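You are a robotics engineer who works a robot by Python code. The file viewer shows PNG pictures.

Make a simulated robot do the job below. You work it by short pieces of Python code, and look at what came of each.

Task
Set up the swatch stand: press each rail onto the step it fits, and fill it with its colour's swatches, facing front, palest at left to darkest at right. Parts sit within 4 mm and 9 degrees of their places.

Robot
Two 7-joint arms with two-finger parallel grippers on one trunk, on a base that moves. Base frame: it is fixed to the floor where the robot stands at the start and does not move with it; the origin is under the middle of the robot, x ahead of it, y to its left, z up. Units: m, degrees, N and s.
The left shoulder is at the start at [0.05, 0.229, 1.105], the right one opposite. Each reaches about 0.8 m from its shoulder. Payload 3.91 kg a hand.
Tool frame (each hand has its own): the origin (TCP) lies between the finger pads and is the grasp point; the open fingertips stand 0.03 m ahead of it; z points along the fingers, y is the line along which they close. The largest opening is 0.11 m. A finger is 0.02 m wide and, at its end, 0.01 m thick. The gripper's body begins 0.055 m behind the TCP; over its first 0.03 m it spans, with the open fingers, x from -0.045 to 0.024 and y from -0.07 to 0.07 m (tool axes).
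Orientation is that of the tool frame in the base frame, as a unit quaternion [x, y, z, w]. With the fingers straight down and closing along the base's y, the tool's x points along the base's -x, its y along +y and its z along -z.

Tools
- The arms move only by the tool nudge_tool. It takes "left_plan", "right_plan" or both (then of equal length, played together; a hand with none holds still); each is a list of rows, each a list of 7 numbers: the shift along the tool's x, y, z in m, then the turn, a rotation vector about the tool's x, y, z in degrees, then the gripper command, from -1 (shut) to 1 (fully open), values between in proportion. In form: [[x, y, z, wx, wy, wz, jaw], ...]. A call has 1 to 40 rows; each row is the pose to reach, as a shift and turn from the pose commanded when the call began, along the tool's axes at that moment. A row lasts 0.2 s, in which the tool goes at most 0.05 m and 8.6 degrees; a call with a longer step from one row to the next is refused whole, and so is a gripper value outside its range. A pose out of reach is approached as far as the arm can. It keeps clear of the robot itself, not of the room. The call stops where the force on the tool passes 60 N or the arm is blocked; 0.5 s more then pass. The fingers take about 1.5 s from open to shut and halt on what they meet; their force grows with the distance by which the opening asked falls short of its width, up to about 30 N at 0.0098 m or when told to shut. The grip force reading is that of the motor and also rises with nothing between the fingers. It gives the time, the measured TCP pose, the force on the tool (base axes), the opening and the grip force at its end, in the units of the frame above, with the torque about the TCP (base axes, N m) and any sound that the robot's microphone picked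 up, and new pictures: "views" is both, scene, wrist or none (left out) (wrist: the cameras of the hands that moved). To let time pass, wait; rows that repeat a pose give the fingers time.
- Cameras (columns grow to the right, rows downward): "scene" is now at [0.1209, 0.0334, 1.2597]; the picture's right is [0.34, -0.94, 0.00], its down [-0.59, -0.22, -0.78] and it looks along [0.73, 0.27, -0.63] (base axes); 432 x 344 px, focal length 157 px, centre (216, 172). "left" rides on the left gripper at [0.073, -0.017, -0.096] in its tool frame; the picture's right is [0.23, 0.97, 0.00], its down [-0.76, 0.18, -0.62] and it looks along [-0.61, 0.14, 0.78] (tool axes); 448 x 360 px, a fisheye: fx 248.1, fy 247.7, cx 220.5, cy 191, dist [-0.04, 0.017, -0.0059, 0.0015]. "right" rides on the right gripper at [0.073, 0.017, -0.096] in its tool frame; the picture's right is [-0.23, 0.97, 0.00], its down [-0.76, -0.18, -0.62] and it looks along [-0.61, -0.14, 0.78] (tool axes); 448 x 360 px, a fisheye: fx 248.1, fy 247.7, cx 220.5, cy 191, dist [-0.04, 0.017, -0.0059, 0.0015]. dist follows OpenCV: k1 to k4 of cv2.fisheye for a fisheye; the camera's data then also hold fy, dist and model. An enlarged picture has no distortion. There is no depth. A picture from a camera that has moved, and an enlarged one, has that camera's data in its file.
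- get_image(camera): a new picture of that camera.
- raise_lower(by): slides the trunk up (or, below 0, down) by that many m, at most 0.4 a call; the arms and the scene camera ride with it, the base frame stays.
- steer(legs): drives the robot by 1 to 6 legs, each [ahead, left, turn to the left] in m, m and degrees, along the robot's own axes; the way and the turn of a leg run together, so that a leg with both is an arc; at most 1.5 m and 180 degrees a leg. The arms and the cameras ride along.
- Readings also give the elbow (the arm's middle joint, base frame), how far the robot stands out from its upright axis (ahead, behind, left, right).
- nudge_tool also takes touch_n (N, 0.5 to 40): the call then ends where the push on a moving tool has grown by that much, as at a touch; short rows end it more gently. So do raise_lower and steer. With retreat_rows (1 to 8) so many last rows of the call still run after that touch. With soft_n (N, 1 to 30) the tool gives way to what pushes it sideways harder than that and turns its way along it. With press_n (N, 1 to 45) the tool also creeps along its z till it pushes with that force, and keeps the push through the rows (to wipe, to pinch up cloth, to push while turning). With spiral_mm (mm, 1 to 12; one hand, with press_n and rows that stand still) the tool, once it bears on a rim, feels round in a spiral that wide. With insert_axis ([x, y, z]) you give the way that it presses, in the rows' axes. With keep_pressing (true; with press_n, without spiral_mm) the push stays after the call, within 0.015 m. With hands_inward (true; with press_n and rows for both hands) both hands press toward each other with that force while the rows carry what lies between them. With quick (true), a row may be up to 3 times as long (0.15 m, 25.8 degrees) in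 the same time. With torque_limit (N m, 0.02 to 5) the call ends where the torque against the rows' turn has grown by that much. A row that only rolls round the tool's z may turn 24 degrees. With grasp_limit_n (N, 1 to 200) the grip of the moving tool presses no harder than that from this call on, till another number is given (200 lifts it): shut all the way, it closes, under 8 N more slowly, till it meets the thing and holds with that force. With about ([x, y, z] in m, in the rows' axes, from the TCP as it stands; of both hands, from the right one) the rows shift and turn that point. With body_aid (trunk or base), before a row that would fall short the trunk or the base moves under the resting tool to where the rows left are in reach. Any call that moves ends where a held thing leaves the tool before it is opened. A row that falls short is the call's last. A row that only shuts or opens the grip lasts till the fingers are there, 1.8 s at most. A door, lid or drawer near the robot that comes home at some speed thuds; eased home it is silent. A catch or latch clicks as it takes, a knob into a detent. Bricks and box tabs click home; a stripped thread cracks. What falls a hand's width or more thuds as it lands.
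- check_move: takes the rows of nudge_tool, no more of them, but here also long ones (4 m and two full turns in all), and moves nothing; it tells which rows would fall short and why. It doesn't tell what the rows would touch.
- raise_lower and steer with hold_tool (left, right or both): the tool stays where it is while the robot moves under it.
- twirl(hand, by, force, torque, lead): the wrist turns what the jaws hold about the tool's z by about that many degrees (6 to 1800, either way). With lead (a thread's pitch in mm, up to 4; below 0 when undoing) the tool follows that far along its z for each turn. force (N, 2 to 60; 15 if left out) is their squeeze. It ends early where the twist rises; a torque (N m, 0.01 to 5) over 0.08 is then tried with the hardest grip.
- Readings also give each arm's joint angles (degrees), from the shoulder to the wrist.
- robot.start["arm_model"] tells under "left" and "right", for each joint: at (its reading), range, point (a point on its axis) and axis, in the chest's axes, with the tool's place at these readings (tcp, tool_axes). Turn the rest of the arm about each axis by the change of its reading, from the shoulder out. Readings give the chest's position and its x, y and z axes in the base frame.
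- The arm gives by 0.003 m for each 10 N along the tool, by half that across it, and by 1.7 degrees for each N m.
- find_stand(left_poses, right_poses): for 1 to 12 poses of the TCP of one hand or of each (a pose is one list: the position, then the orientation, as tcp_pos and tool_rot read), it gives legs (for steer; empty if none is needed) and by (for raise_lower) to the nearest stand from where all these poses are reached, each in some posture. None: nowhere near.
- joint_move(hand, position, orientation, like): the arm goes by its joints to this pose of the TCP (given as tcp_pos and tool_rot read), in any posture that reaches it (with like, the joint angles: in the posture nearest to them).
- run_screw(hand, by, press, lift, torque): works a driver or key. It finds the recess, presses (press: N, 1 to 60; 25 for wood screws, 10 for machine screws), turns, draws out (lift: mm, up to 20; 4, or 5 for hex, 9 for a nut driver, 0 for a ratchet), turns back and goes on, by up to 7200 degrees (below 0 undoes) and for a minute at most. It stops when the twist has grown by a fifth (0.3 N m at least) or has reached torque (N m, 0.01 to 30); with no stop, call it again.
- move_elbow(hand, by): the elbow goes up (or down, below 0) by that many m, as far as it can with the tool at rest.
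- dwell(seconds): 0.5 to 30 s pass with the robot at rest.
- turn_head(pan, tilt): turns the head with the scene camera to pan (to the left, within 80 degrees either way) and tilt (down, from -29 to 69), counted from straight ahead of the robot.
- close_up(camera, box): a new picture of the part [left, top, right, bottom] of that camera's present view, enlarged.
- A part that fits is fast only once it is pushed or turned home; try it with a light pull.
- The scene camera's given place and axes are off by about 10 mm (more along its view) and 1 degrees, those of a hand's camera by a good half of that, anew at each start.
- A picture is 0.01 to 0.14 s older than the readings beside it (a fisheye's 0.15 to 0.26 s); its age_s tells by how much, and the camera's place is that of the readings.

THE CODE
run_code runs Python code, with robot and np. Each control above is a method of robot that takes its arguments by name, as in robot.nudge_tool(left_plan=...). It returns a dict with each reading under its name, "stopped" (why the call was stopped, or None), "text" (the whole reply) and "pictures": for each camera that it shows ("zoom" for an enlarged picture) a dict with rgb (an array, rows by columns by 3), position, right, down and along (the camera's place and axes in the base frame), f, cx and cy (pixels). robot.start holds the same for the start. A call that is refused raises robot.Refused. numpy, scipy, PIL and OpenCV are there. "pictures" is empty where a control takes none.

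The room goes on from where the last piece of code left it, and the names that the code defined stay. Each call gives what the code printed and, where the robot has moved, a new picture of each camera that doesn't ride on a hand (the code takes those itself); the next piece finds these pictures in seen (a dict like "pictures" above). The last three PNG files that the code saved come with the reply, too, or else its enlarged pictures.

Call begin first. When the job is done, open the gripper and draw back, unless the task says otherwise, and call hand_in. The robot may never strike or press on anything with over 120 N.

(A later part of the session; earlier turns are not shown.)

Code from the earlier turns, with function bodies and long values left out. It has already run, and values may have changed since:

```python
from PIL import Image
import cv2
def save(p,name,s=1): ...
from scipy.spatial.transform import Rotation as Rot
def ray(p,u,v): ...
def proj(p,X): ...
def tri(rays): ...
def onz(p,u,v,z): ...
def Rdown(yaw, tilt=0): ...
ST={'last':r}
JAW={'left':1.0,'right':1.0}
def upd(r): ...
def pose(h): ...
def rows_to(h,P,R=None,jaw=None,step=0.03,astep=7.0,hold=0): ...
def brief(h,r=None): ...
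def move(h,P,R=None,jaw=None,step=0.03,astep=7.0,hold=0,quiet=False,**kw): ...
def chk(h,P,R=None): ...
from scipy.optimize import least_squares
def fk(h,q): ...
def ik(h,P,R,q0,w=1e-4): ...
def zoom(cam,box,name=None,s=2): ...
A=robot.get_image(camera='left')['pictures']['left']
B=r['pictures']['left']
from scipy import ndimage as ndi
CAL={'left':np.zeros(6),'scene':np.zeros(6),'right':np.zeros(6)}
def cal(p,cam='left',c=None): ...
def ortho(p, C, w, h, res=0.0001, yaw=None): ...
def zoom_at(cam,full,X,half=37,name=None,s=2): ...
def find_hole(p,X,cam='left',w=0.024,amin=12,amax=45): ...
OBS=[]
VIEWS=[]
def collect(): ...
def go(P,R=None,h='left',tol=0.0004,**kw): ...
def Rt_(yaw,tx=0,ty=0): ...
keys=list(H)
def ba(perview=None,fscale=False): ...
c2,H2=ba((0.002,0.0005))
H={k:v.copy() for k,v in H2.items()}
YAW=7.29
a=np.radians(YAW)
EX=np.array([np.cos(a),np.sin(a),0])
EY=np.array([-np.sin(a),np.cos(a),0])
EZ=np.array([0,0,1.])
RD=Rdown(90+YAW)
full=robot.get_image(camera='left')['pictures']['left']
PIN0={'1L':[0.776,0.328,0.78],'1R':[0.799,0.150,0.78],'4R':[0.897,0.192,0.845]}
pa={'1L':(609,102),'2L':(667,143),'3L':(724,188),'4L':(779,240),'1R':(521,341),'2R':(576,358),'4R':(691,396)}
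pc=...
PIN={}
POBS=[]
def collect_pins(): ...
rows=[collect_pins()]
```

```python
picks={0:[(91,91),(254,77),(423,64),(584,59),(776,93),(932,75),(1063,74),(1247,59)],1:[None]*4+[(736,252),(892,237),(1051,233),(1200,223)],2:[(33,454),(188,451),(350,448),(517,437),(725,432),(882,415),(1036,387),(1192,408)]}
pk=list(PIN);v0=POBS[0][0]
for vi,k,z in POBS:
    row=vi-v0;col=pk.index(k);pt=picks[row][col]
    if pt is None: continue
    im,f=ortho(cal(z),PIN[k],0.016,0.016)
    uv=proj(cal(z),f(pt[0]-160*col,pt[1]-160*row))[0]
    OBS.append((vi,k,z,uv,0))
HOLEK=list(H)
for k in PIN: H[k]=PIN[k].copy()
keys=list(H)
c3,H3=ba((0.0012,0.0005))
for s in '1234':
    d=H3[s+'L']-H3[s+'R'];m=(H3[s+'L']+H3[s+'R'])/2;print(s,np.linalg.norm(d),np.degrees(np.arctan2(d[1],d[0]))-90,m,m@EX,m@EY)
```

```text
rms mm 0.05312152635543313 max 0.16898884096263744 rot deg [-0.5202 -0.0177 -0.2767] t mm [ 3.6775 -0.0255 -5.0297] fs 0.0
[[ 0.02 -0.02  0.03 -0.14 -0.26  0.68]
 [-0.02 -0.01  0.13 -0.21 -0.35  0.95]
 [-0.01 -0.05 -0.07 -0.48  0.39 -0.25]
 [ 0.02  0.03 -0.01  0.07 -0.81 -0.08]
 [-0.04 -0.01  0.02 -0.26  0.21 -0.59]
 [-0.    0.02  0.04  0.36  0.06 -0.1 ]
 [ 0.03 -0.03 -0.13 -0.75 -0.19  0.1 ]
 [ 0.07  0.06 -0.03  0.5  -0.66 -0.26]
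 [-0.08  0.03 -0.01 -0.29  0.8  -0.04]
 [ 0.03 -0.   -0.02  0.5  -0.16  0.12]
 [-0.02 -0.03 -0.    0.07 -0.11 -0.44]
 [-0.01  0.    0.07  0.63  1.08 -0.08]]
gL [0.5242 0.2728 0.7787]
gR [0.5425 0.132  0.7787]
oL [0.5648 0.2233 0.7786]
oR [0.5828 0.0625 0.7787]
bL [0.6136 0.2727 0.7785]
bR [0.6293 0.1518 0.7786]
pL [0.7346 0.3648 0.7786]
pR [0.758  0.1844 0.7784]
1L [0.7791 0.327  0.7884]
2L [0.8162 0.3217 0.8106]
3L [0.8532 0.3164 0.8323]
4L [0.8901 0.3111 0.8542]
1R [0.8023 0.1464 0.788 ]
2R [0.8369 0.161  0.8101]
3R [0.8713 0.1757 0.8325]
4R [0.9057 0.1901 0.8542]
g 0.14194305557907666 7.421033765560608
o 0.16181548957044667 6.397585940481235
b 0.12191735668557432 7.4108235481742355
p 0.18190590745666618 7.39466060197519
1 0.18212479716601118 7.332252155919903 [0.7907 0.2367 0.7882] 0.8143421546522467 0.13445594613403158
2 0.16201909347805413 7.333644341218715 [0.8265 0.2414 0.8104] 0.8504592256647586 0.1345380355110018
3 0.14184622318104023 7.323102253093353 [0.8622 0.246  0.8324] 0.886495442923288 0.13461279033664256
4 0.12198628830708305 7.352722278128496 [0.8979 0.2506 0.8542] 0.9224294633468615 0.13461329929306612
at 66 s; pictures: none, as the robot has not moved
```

```python
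CAL['left']=c3.copy();H={k:v.copy() for k,v in H3.items()};YAW=7.35
a=np.radians(YAW);EX=np.array([np.cos(a),np.sin(a),0]);EY=np.array([-np.sin(a),np.cos(a),0]);RD=Rdown(90+YAW)
def W(u,v,z): return u*EX+v*EY+z*EZ
def M_(X): X=np.array(X);return np.array([X@EX,X@EY,X[2]])
for k in H: print(k,M_(H[k]))
def grid(im,res=1e-4,step=0.005):
    im=im.copy();h,w=im.shape[:2];n=step/res
    for k in range(-40,41):
        x=int(round((w-1)/2+k*n));y=int(round((h-1)/2+k*n));c=np.array((255,0,0) if k==0 else (0,200,255))
        if 0<=x<w: im[::3,x]=c
        if 0<=y<h: im[y,::3]=c
    return im
rows=[]
for k in ('1R','4R'):
    ims=[]
    for vi,kk,z in POBS:
        if kk==k: ims.append(grid(ortho(cal(z),H[k]-[0,0,0.014],0.04,0.05)[0]))
    rows.append(np.hstack(ims))
save(np.vstack(rows),'h.png',1)
```

```text
gL [0.5548 0.2035 0.7787]
gR [0.5549 0.0615 0.7787]
oL [0.5887 0.1492 0.7786]
oR [ 0.586  -0.0126  0.7787]
bL [0.6434 0.192  0.7785]
bR [0.6435 0.0701 0.7786]
pL [0.7753 0.2678 0.7786]
pR [0.7754 0.0859 0.7784]
1L [0.8145 0.2247 0.7884]
2L [0.8506 0.2147 0.8106]
3L [0.8867 0.2046 0.8323]
4L [0.9226 0.1946 0.8542]
1R [0.8145 0.0425 0.788 ]
2R [0.8506 0.0526 0.8101]
3R [0.8866 0.0628 0.8325]
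4R [0.9226 0.0727 0.8542]
at 66 s; pictures: h.png
```

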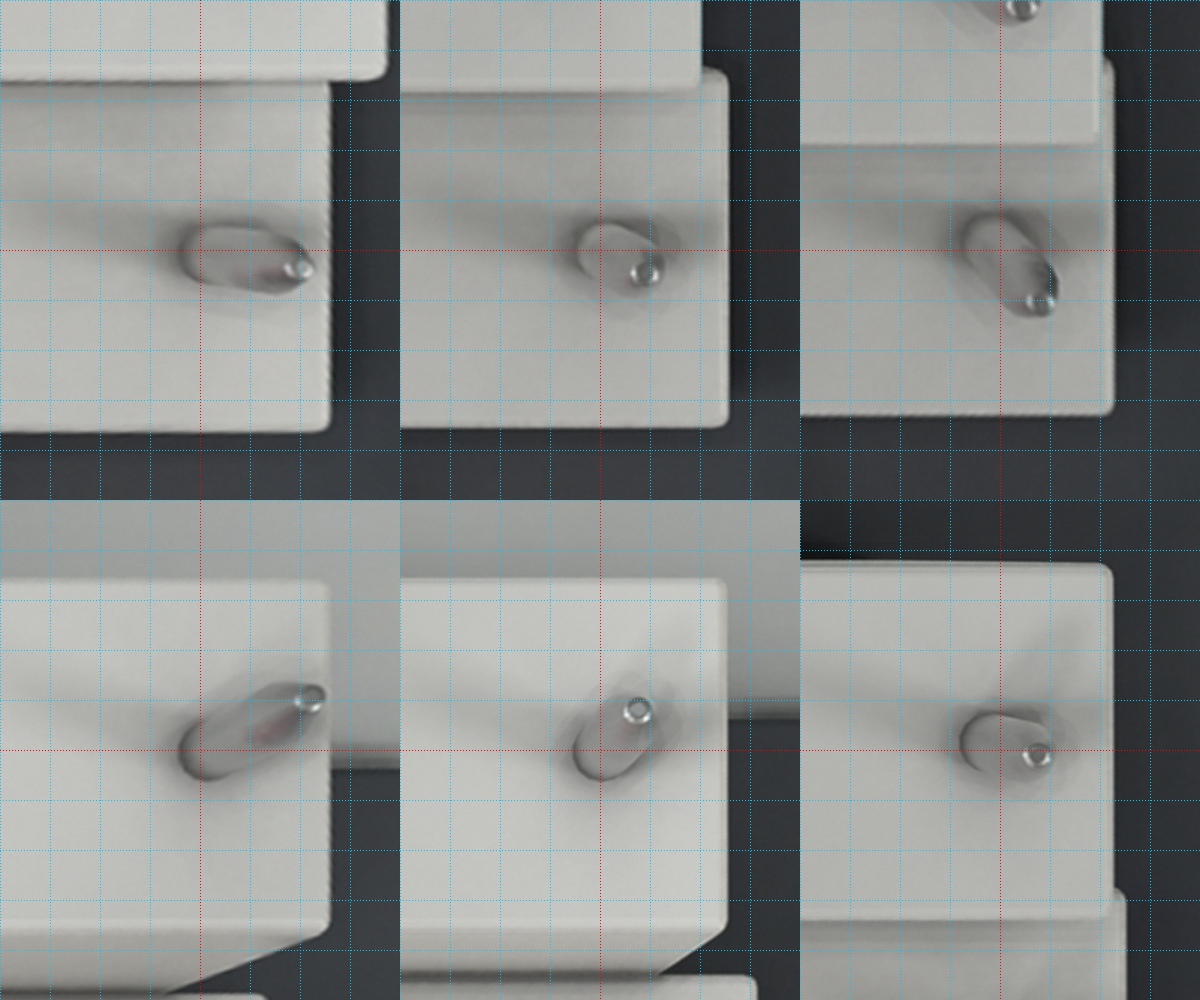

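```python
def jaw_for(o): return float(np.clip(2*o/0.11-1,-1,1))
r=move('left',[0.70,0.20,1.12],Rdown(25),jaw=jaw_for(0.018),hold=5)
sc=robot.get_image(camera='scene')['pictures']['scene'];save(sc,'sc.png',2)
P,R=pose('left')
z=zoom_at('scene',sc,P+[0,0,0.012],half=36,name='a.png',s=2.5)
full=robot.get_image(camera='left')['pictures']['left']
z2=zoom_at('left',full,P-[0,0,0.015],half=70,name='b.png')
```

```text
left t 68.2 p [0.696  0.2008 1.1217] yaw 24.60 z [ 0.0059  0.0013 -1.    ] F [-0.5, -0.2, -0.2] T [0.0, 0.04, 0.01] open 0.0183 grip 0.0 stop None
at 68 s; pictures: scene, sc.png, a.png, b.png
```

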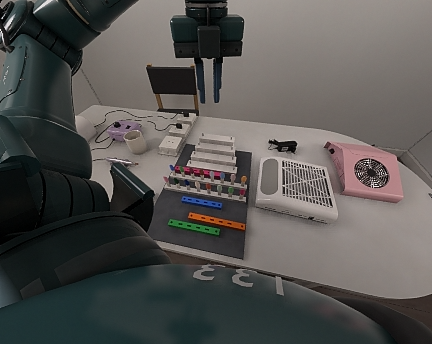

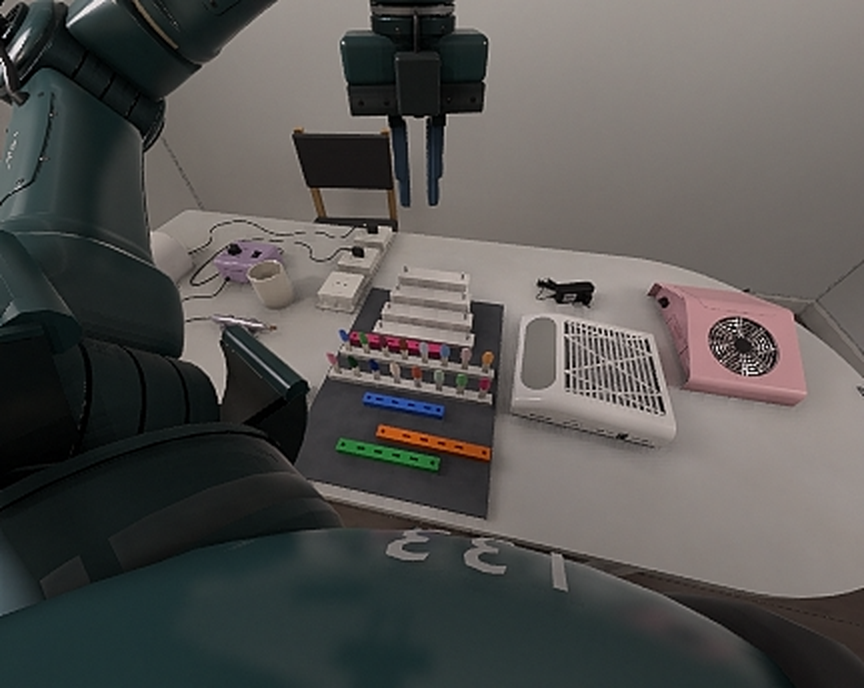

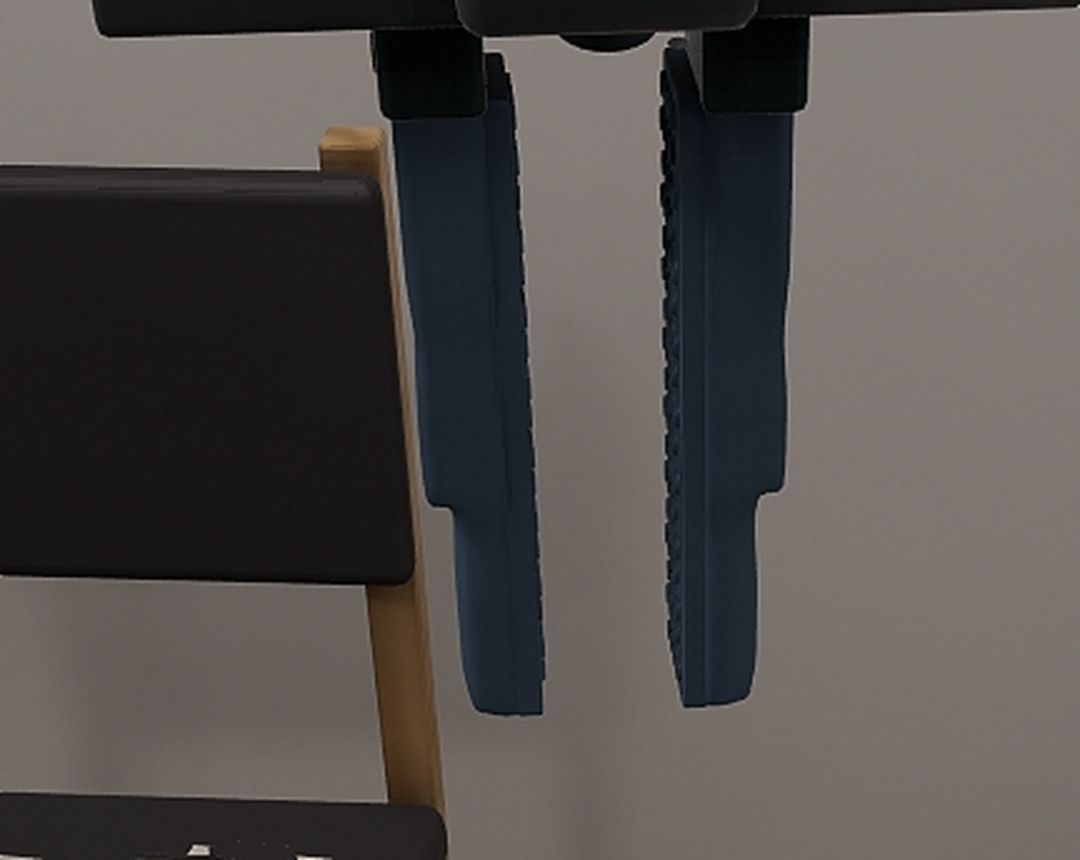

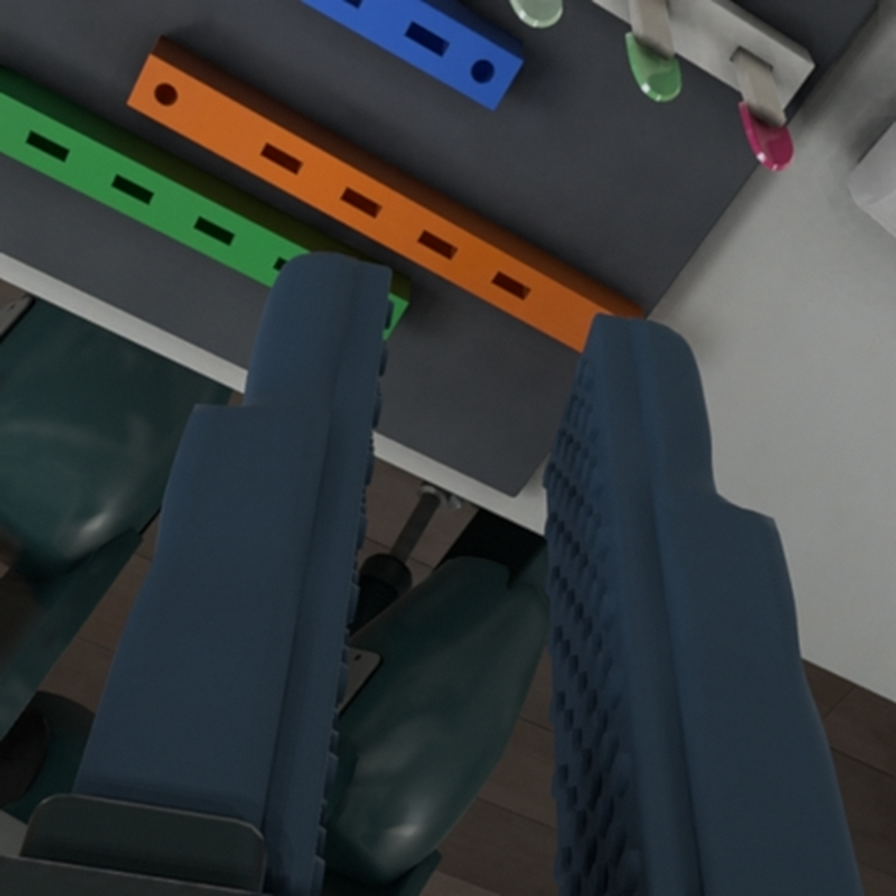

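```python
def settle(): return upd(robot.dwell(seconds=0.8))
def mv(P,R=None,**kw):
    r=move('left',P,RD if R is None else R,hold=2,quiet=True,**kw)
    if not r['stopped']: settle()
    return r
def show():
    r=ST['last'];p,R=pose('left');e=np.degrees((R*RD.inv()).as_rotvec())
    print('t',r['time_s'],'uvz',M_(p),'rot err',M_(e).round(2),'F',M_(r.get('left_mean force',r['left_force'])).round(1),'T',M_(r['left_wrist_torque']).round(2),'open',r['left_opening'],'grip',r['left_grip_force'],'stop',r['stopped'])
def upd(r):
    if 'left_tcp_pos' in r:
        d=dict(ST['last']);d.pop('left_mean force',None);d.update(r);ST['last']=d
    return r
mv(W(0.72,0.13,0.98),Rdown(100),jaw=1);
mv(W(0.70,0.13,0.92),Rdown(187.35)*Rot.from_rotvec([0,np.radians(-15),0]));show()
F1=robot.get_image(camera='left')['pictures']['left'];save(F1,'left.png',2)
ZA=[zoom_at('left',F1,W(0.71,v,0.80),half=75,name=f'a{i}.png') for i,v in enumerate((0.21,0.06))]
```

```text
t 75.7 uvz [0.6998 0.13   0.9216] rot err [-11.97 -11.71  89.49] F [-0.2  0.1 -0.3] T [-0.02  0.   -0.01] open 0.11 grip 0.1 stop None
at 76 s; pictures: scene, left.png, a0.png, a1.png
```

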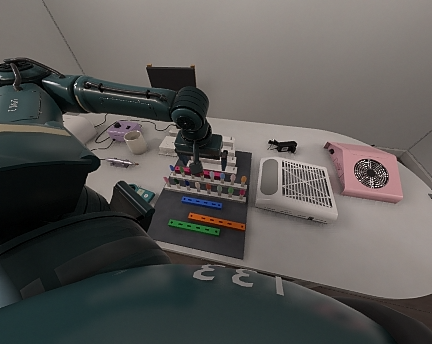

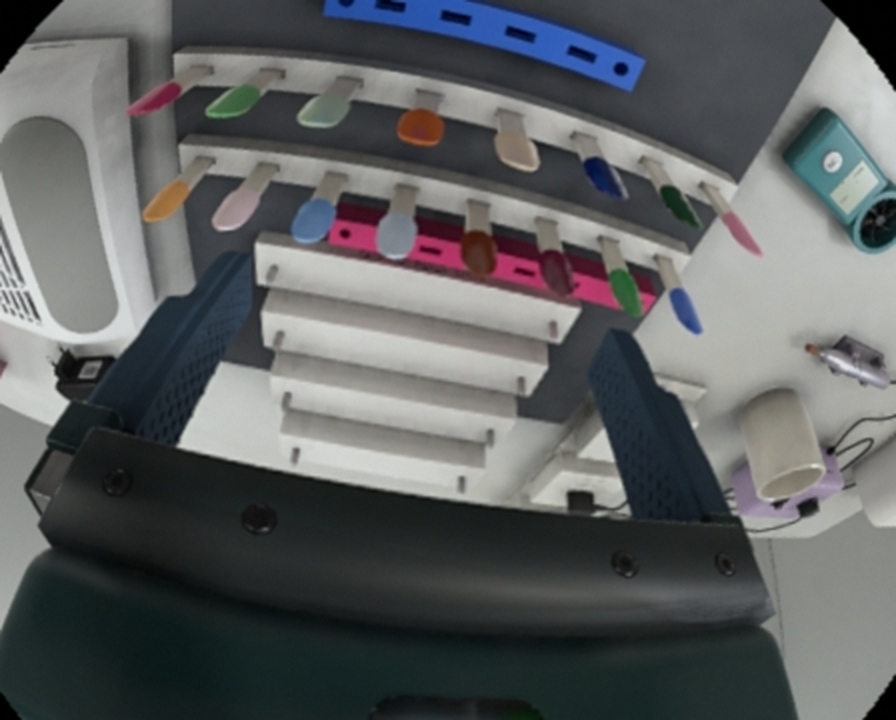

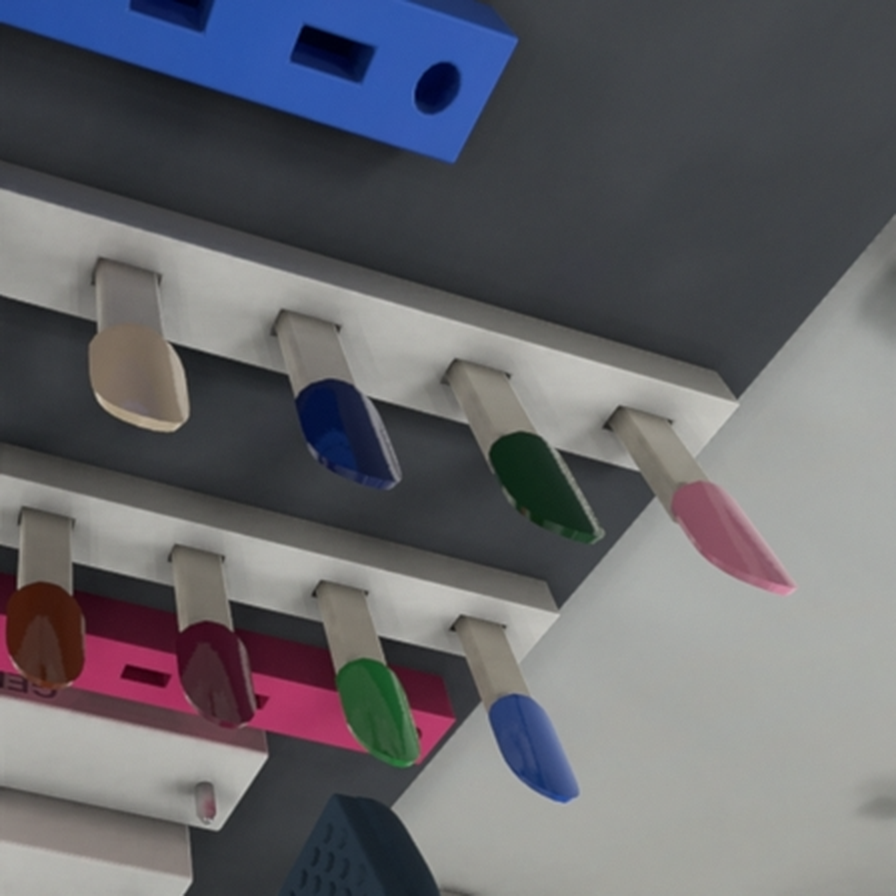

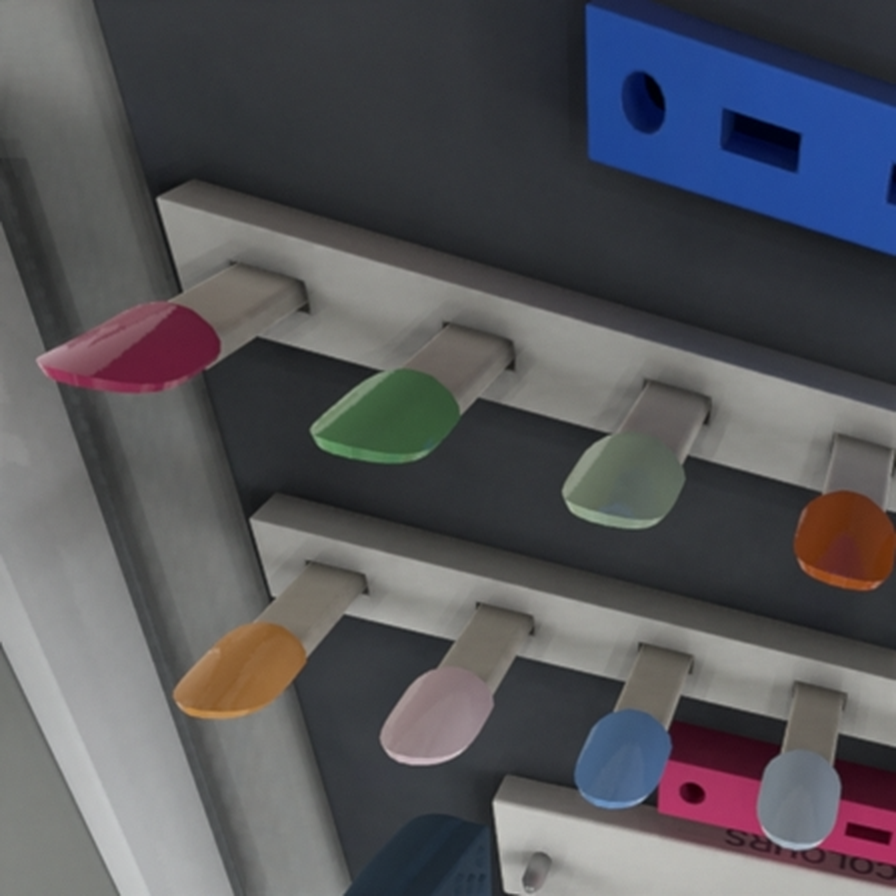

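```python
mv(W(0.73,0.13,0.96),Rdown(140));mv(W(0.735,0.14,0.95));show()
F2=robot.get_image(camera='left')['pictures']['left'];save(F2,'left.png',2)
ZB=[zoom_at('left',F2,W(0.715,v,0.78),half=75,name=f'a{i}.png') for i,v in enumerate((0.22,0.04))]
```

```text
t 81.6 uvz [0.7357 0.1417 0.9497] rot err [ 0.09  0.08 -0.29] F [ 0.1 -0.2 -0.1] T [0.01 0.01 0.05] open 0.11 grip 0.1 stop None
at 82 s; pictures: scene, left.png, a0.png, a1.png
```

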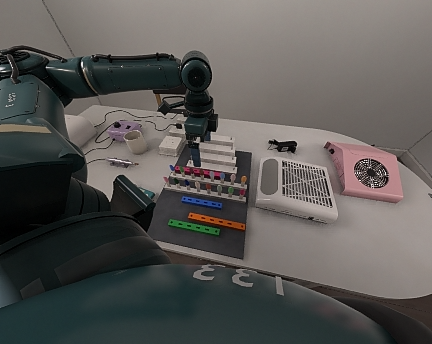

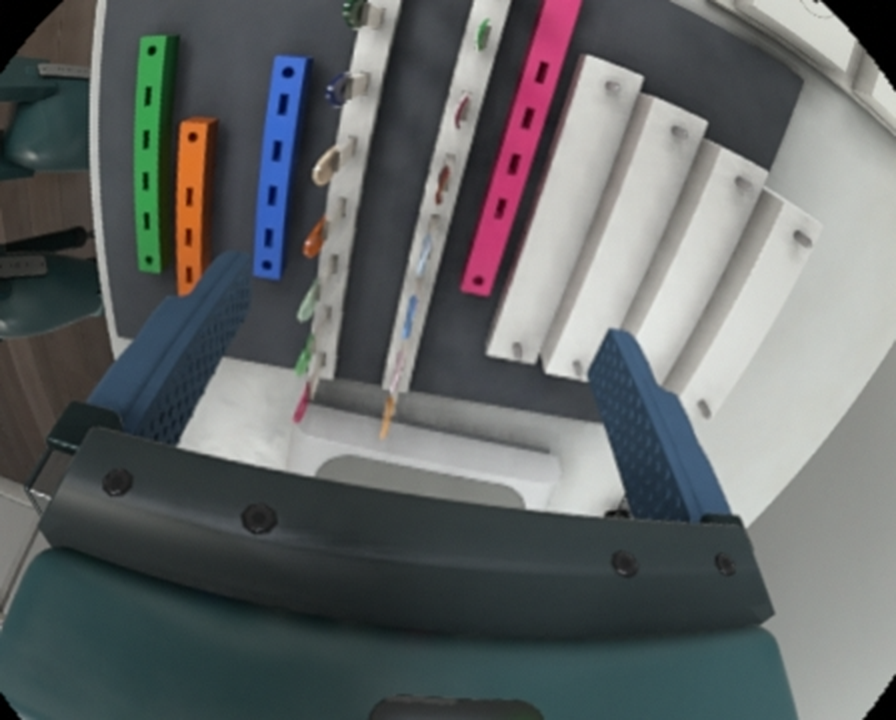

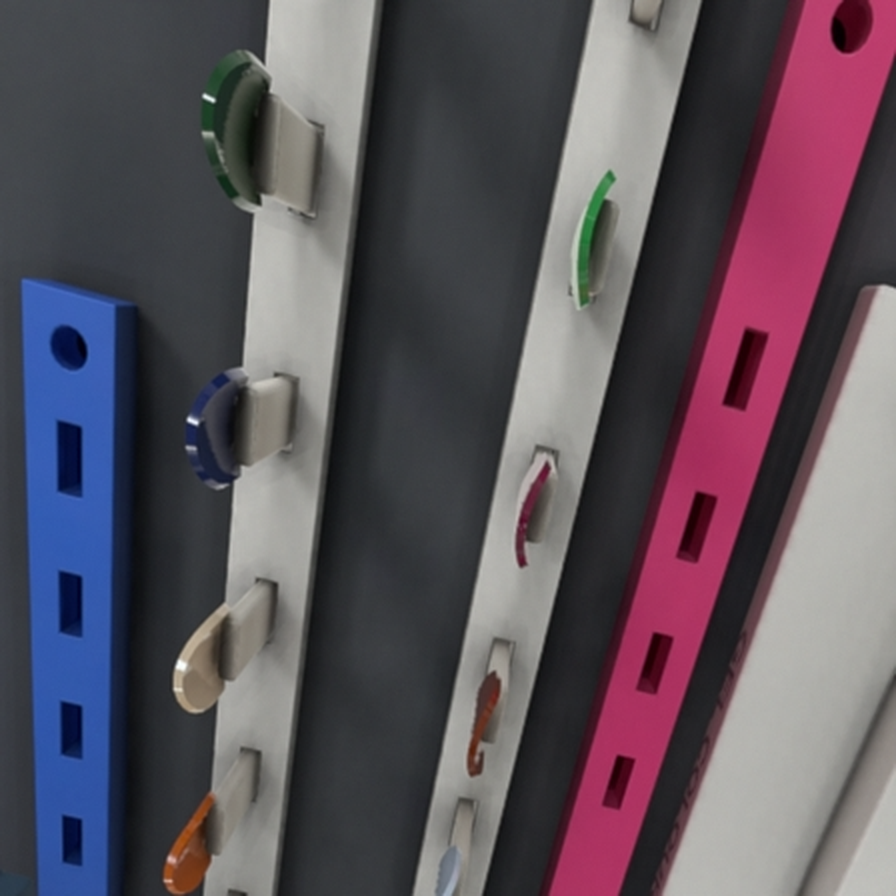

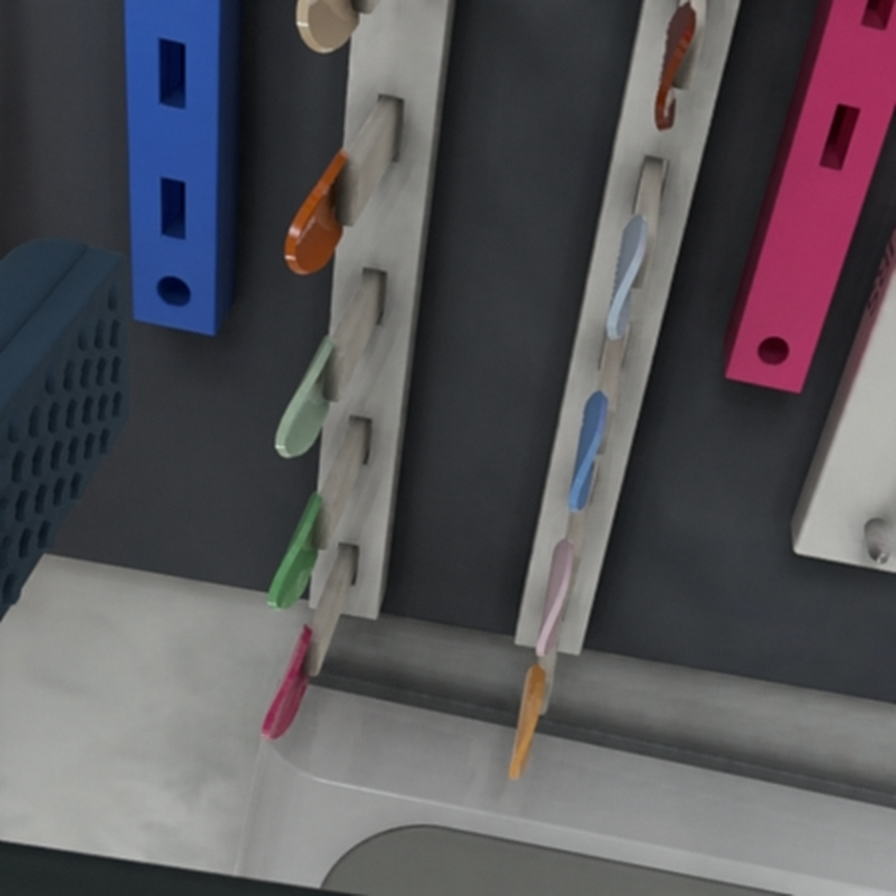

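```python
def T2(p,a,q,b):
    X,e=tri([ray(cal(p),a[0]/2,a[1]/2),ray(cal(q),b[0]/2,b[1]/2)]);return M_(X),round(e[0]*1e3,2)
print('back rack corner',T2(ZA[1],(251,519),ZB[1],(516,644)))
print('front rack corner',T2(ZA[1],(158,199),ZB[1],(310,610)))
print('blue hole R',T2(ZA[1],(644,102),ZB[1],(174,291)))
print('blue hole L',T2(ZA[0],(437,88),ZB[0],(69,347)))
print('orange tip',T2(ZA[1],(180,705),ZB[1],(514,777)))
print('step1 corner',T2(ZA[1],(494,795),ZB[1],(793,551)))
def onu(p,a,u,s=2):
    o,d=ray(cal(p),a[0]/s,a[1]/s);return M_(o+d*(u-o@EX)/(d@EX))
def front(p,u,v,z,w,h,res=1e-4,cam='left'):
    nw,nh=int(round(w/res)),int(round(h/res));j,i=np.meshgrid(np.arange(nw),np.arange(nh))
    X=W(u,v,z)+np.multiply.outer(-(j-(nw-1)/2)*res,EY)+np.multiply.outer(-(i-(nh-1)/2)*res,EZ)
    uv=proj(cal(p,cam),X.reshape(-1,3)).reshape(nh,nw,2).astype(np.float32)-0.5
    return cv2.remap(p['rgb'],uv[...,0],uv[...,1],cv2.INTER_CUBIC)
ims=[]
for p,v in ((ZA[0],0.21),(ZA[1],0.05),(ZB[0],0.21),(ZB[1],0.05)):
    ims.append(grid(ortho(cal(p),W(0.715,v,0.7765),0.16,0.09,res=2.5e-4)[0],2.5e-4,0.01))
save(np.vstack([np.hstack(ims[:2]),np.hstack(ims[2:])]),'h.png',1)
```

```text
back rack corner (array([ 0.7319, -0.0172,  0.7723]), 0.5)
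front rack corner (array([ 0.6764, -0.0173,  0.7729]), 0.75)
blue hole R (array([0.6425, 0.0696, 0.7768]), 0.46)
blue hole L (array([0.6423, 0.1923, 0.7772]), 0.28)
orange tip (array([ 0.7353, -0.0039,  0.8352]), 0.18)
step1 corner (array([0.797 , 0.0289, 0.7704]), 0.64)
at 82 s; pictures: h.png
```

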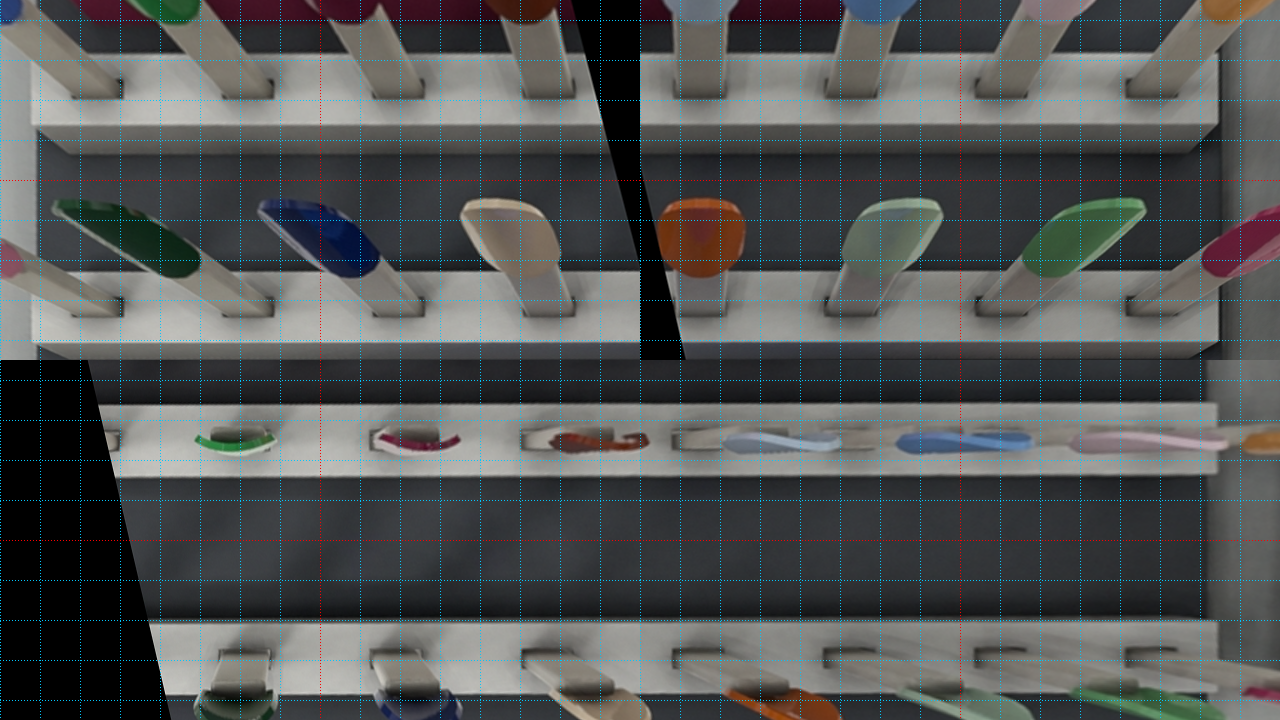

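```python
def camT(p):
    T=np.eye(4);T[:3,:3]=np.c_[p['right'],p['down'],p['along']];T[:3,3]=p['position'];return T
def toolT():
    P,R=pose('left');T=np.eye(4);T[:3,:3]=R.as_matrix();T[:3,3]=P;return T
Xs=[]
for full,(P,R) in VIEWS:
    T=np.eye(4);T[:3,:3]=R.as_matrix();T[:3,3]=P;Xs.append(np.linalg.inv(T)@camT(cal(full,c=np.zeros(6))))
Xs=np.array(Xs);print(Xs[:,:3,3].std(0),np.degrees(Rot.from_matrix(Xs[:,:3,:3]).as_rotvec().std(0)))
X0=np.eye(4);X0[:3,:3]=Rot.from_matrix(Xs[:,:3,:3]).mean().as_matrix();X0[:3,3]=Xs[:,:3,3].mean(0);print(X0)
def tool_of(p,c=None):
    # tool pose belonging to picture p, with the per-view correction in c
    D=np.eye(4);D[:3,:3]=Rot.from_rotvec(CAL['left'][:3]).as_matrix();D[:3,3]=CAL['left'][3:]
    return camT(cal(p,c=c))@np.linalg.inv(X0@D)
def fitview(obs,sr=0.0012,st=0.0008):
    def f(x):
        res=[]
        for z,uv,X in obs:
            o,d=ray(cal(z,c=CAL['left']+x),*uv);v=X-o;res.append((v-d*(v@d))/1e-4)
        return np.r_[np.concatenate(res),x[:3]/sr,x[3:]/st]
    s=least_squares(f,np.zeros(6),x_scale=1e-3,loss='soft_l1',f_scale=2)
    return CAL['left']+s.x,np.abs(s.fun[:-6]).max()*0.1
def pnp(ks):
    full=robot.get_image(camera='left')['pictures']['left'];obs=[];used=[]
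    for k in ks:
        z=zoom_at('left',full,H[k])
        if z is None: continue
        res,im=find_hole(z,H[k])
        if res is not None: obs.append((z,res[0],H[k]));used.append(k)
    c,e=fitview(obs);return full,c,used,e
def rep(T): return np.r_[M_(T[:3,3])*1e3,M_(np.degrees((Rot.from_matrix(T[:3,:3])*RD.inv()).as_rotvec()))].round(2)
def rel(d=(0,0,0),w=(0,0,0),jaw=None,n=None,hold=2,**kw):
    # shift d and turn w (deg) in mat axes u,v,z from the commanded pose
    p,R=pose('left');d=R.inv().apply(W(*d));w=R.inv().apply(W(*w))
    if jaw is not None: JAW['left']=jaw
    n=n or max(1,int(np.ceil(max(np.linalg.norm(d)/0.03,np.linalg.norm(w)/7))))
    rows=[[*map(float,d*(i+1)/n),*map(float,w*(i+1)/n),float(JAW['left'])] for i in range(n)]
    return upd(robot.nudge_tool(left_plan=rows+[rows[-1]]*hold,**kw))
mv(W(0.66,0.13,0.92))
for d in [(0,0,0),(0,0,0),(0.001,0,0),(0.001,0,0),(0,0.001,0),(0,-0.001,0),(-0.0005,0,0),(0,0,-0.002),(0.005,0,0)]:
    rel(d);settle();full,c,used,e=pnp(['gL','gR','oL','bL','bR','pR'])
    print(np.array(d)*1e3,'read',rep(tool_of(full)),'pnp',rep(tool_of(full,c)),len(used),round(e,2))
```

```text
[0.0006 0.001  0.0005] [0.0854 0.0655 0.0841]
[[ 0.2268 -0.762  -0.6065  0.0725]
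 [ 0.9739  0.1774  0.1413 -0.0171]
 [-0.     -0.6227  0.7824 -0.0957]
 [ 0.      0.      0.      1.    ]]
[0. 0. 0.] read [660.39 131.34 920.83  -0.42  -0.2    0.18] pnp [660.5  130.64 921.12  -0.42  -0.16   0.16] 5 0.07
[0. 0. 0.] read [660.39 131.34 920.83  -0.42  -0.2    0.19] pnp [660.5  130.65 921.11  -0.42  -0.16   0.17] 5 0.08
[1. 0. 0.] read [661.87 131.43 921.04  -0.5   -0.21   0.21] pnp [661.42 131.03 921.13  -0.48  -0.18   0.17] 5 0.08
[1. 0. 0.] read [662.54 131.35 921.02  -0.35  -0.11   0.18] pnp [661.84 129.8  921.26  -0.39  -0.11   0.14] 5 0.04
[0. 1. 0.] read [661.6  132.89 921.11  -0.33  -0.16   0.09] pnp [662.36 130.94 920.24  -0.36  -0.18   0.15] 5 0.03
[ 0. -1.  0.] read [661.98 130.35 921.76  -0.46  -0.14   0.18] pnp [661.76 129.93 921.19  -0.44  -0.12   0.15] 5 0.05
[-0.5  0.   0. ] read [661.98 130.35 921.76  -0.46  -0.14   0.19] pnp [661.77 129.95 921.19  -0.44  -0.12   0.16] 5 0.05
[ 0.  0. -2.] read [659.93 129.66 918.93  -0.36  -0.13   0.18] pnp [661.65 129.74 919.19  -0.36  -0.16   0.16] 5 0.04
[5. 0. 0.] read [665.85 129.59 918.01  -0.41  -0.18   0.09] pnp [665.77 129.64 919.06  -0.41  -0.14   0.16] 5 0.07
at 97 s; pictures: scene, 337_zoom.png, 338_zoom.png, 339_zoom.png
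```

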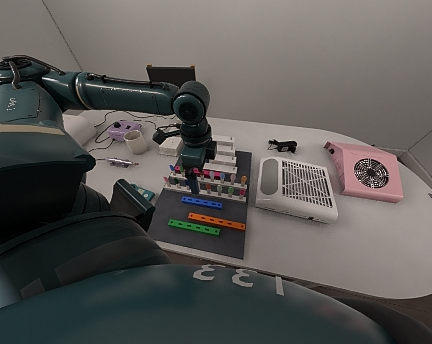

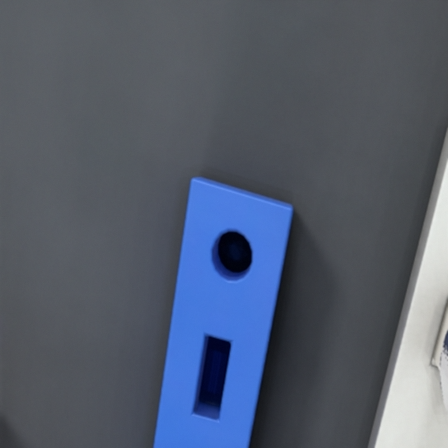

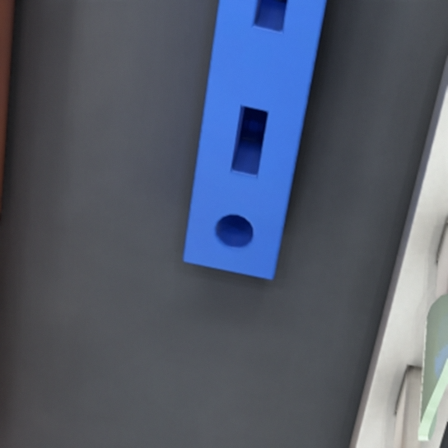

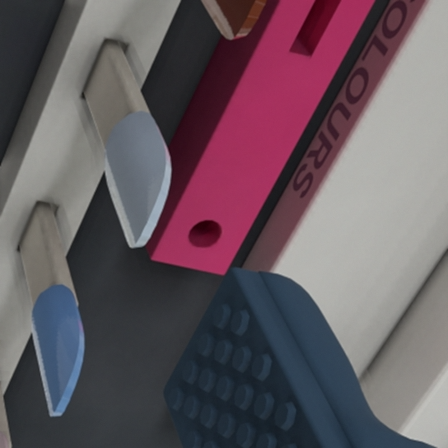

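```python
import glob,os
def blank(): Image.new('RGB',(8,8)).save('blank.png')
mv(W(0.6435,0.131,0.86),jaw=-1);mv(W(0.6435,0.131,0.816));show()
r=rel((0,0,-0.012),n=16,hold=0,touch_n=2.5);show();settle();show()
full,c,used,e=pnp(['gL','gR','oL','bL','bR','oR']);print('read',rep(tool_of(full)),'pnp',rep(tool_of(full,c)),used,e)
save(full,'left.png',2)
rel((0,0,0.01));
mv(W(0.615,0.10,0.82));mv(W(0.615,0.10,0.80));show()
r=rel((0,0,-0.014),n=18,hold=0,touch_n=2.5);show();settle();show()
full,c,used,e=pnp(['gL','gR','oL','bL','bR','oR']);print('read',rep(tool_of(full)),'pnp',rep(tool_of(full,c)),used,e)
save(full,'a.png',2)
rel((0,0,0.04));show()
```

```text
t 100.9 uvz [0.6432 0.1313 0.8165] rot err [ 0.11  0.4  -0.38] F [-0.2 -0.  -0. ] T [ 0.03 -0.   -0.01] open 0.0001 grip 23.4 stop None
t 104.2 uvz [0.6428 0.1305 0.8067] rot err [ 0.11  0.4  -0.38] F [-0.2  0.  -0.6] T [ 0.01  0.02 -0.01] open 0.0001 grip 23.4 stop stopped in row 14 (left hand): the force on the tool changed by as much as was asked; the commanded pose now lies on the row's line, as far along as the tool got
t 105.0 uvz [0.6429 0.1305 0.8067] rot err [ 0.11  0.4  -0.38] F [-0.   0.3  0.1] T [ 0.05 -0.03 -0.02] open 0.0001 grip 23.2 stop None
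read [643.48 130.12 804.73   0.01   0.31  -0.2 ] pnp [643.03 130.13 806.9    0.03   0.32  -0.31] ['gL', 'gR', 'oL', 'bL'] 0.08813334930845435
t 108.9 uvz [0.616  0.1005 0.8017] rot err [0.42 0.22 0.19] F [ 0.2  0.1 -0.2] T [-0.   -0.03  0.01] open 0.0001 grip 23.3 stop None
t 113.1 uvz [0.6163 0.1003 0.7897] rot err [0.42 0.22 0.19] F [0.9 0.4 0.4] T [-0.03 -0.01 -0.02] open 0.0001 grip 23.9 stop stopped in row 18 (left hand): the force on the tool changed by as much as was asked; the commanded pose now lies on the row's line, as far along as the tool got
t 113.9 uvz [0.6163 0.1003 0.7897] rot err [0.42 0.22 0.19] F [-0.1  0.  -0. ] T [ 0.    0.01 -0.01] open 0.0001 grip 23.4 stop None
read [617.53 100.61 789.06   0.38   0.33   0.25] pnp [617.36 100.69 788.98   0.4    0.32   0.2 ] ['gR', 'oL', 'bL'] 0.038751153801031
t 114.7 uvz [0.6148 0.1003 0.8309] rot err [0.42 0.22 0.19] F [-0.2  0.2  0.7] T [-0.   -0.01 -0.03] open 0.0001 grip 23.8 stop None
at 115 s; pictures: scene, left.png, a.png
```

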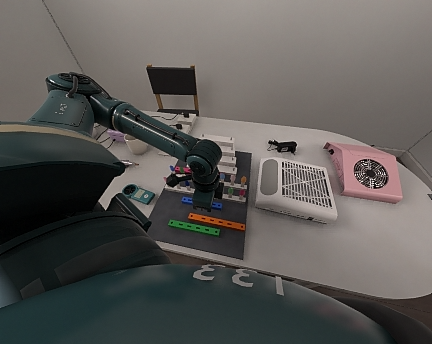

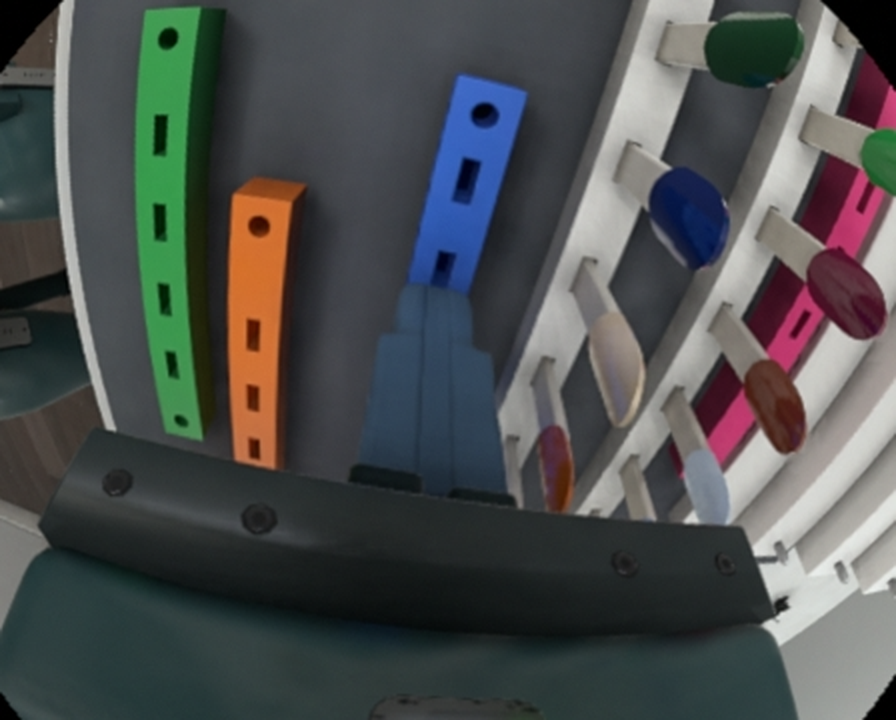

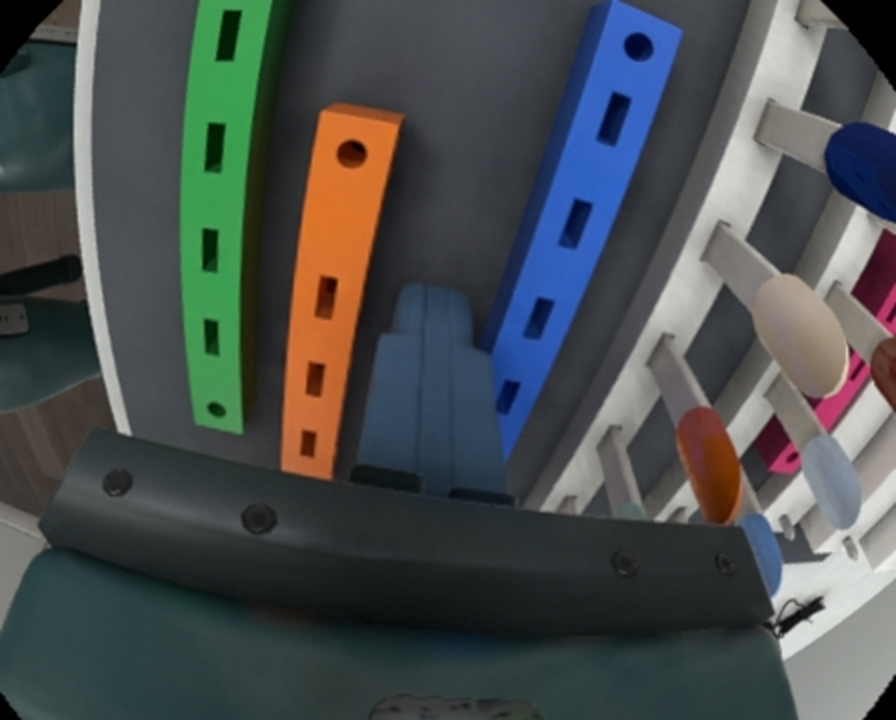

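```python
TIP=0.0283
mv(W(0.6435,0.131,0.83),jaw=jaw_for(0.030));rel(hold=3)
def correct(target,ks,tol=0.0006,it=3,R=None,fn=None):
    R=RD if R is None else R
    for i in range(it+1):
        full,c,used,e=(fn or pnp)(ks);T=tool_of(full,c)
        d=np.array(target)-M_(T[:3,3]);w=M_(np.degrees((R*Rot.from_matrix(T[:3,:3]).inv()).as_rotvec()))
        print(' err mm',(d*1e3).round(2),'deg',w.round(2),used,round(e,2))
        if (np.abs(d).max()<tol and np.abs(w).max()<0.3) or i==it: break
        rel(d,w);settle()
    return full,c
mv(W(0.6435,0.131,0.815));full,c=correct((0.6435,0.131,0.815),['gL','gR','oL','bL'])
rel((0,0,-0.018),n=4,touch_n=4);settle();show()
full=robot.get_image(camera='left')['pictures']['left'];save(full,'left.png',2)
```

```text
err mm [ 0.36 -0.26  0.28] deg [-0.01  0.36  0.38] ['gL', 'gR', 'oL', 'bL'] 0.06
 err mm [ 0.08 -0.3   0.25] deg [ 0.08 -0.13 -0.12] ['gL', 'gR', 'oL', 'bL'] 0.07
t 122.5 uvz [0.6432 0.1327 0.7973] rot err [0.1  0.24 0.11] F [-0.1  0.4  0.1] T [0.03 0.03 0.  ] open 0.0304 grip 0.1 stop None
at 123 s; pictures: scene, left.png
```

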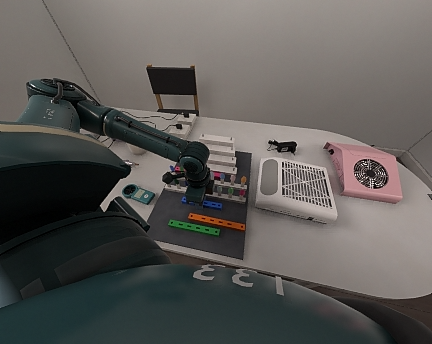

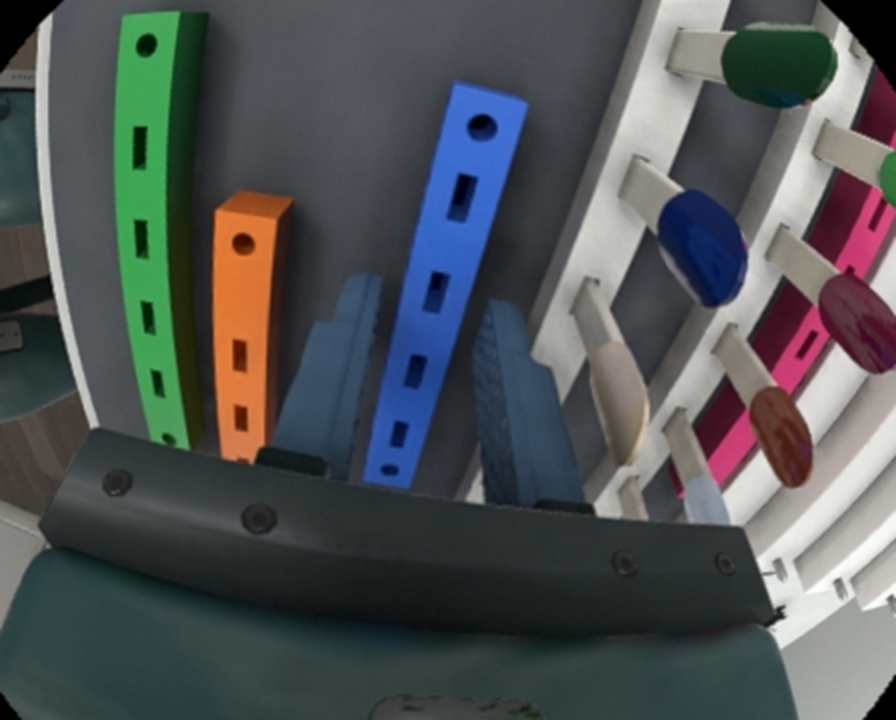

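```python
def find_slot(p,X,c=None,w=0.024,h=0.014):
    pc=cal(p,'left',c);im,f=ortho(pc,X,w,h)
    g=ndi.gaussian_filter(im.astype(float).max(2),1);hsv=cv2.cvtColor(im,cv2.COLOR_RGB2HSV);sat=(hsv[...,1]>110)
    if sat.sum()<2000: return None,im
    top=np.percentile(g[sat],70);m=g<0.8*top
    lab,n=ndi.label(m);best=None
    for k in range(1,n+1):
        mk=ndi.binary_fill_holes(lab==k);a=mk.sum()/100
        if not 45<a<95 or mk[0].any() or mk[-1].any() or mk[:,0].any() or mk[:,-1].any(): continue
        ii,jj=np.nonzero(mk);ev=np.sqrt(12*np.linalg.eigvalsh(np.cov(ii,jj)))/10
        best=(jj.mean(),ii.mean(),ev)
    if best is None: return None,im
    return (proj(pc,f(best[0],best[1]))[0],best[2],f(best[0],best[1])),im
full,c,used,e=pnp(['gL','oL','bL','bR']);T=tool_of(full,c);print(rep(T),used,e)
ims=[]
for dv in (0.042,0.014,-0.014,-0.042):
    X=W(0.6435,0.131+dv,0.7786);z=zoom_at('left',full,X);res,im=find_slot(z,X,c);ims.append(im)
    print(None if res is None else (res[1],M_(res[2])))
save(np.hstack(ims),'h.png',1)
r=rel(jaw=-1,hold=3);settle();show()
full,c,used,e=pnp(['gL','oL']);T=tool_of(full,c);print(rep(T),used,e)
for k in ('bL','bR'):
    z=zoom_at('left',full,H[k]);res,im=find_hole(z,H[k])
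    if res: X=onz(cal(z,c=c),*res[0],0.7786);print(k,M_(X),(np.linalg.inv(T)@np.r_[X,1])[:3])
save(full,'left.png',2)
```

```text
[644.35 132.22 797.33  -0.01   0.17   0.15] ['gL', 'oL', 'bL', 'bR'] 0.04588713521701954
(array([ 5.1088, 12.961 ]), array([0.6434, 0.173 , 0.7786]))
(array([ 5.2153, 12.8647]), array([0.6434, 0.1451, 0.7786]))
(array([ 5.2237, 13.0435]), array([0.6436, 0.117 , 0.7786]))
(array([ 5.0471, 12.9984]), array([0.6436, 0.0891, 0.7786]))
t 124.7 uvz [0.6431 0.1327 0.7974] rot err [0.1  0.24 0.11] F [-0.2 -0.1  0.2] T [-0.01  0.04  0.02] open 0.0174 grip 29.6 stop None
[644.31 132.29 797.55  -0.02   0.19   0.16] ['gL', 'oL'] 0.008534619355682338
bL [0.6443 0.192  0.7786] [0.0598 0.0002 0.0189]
at 125 s; pictures: scene, h.png, left.png
```

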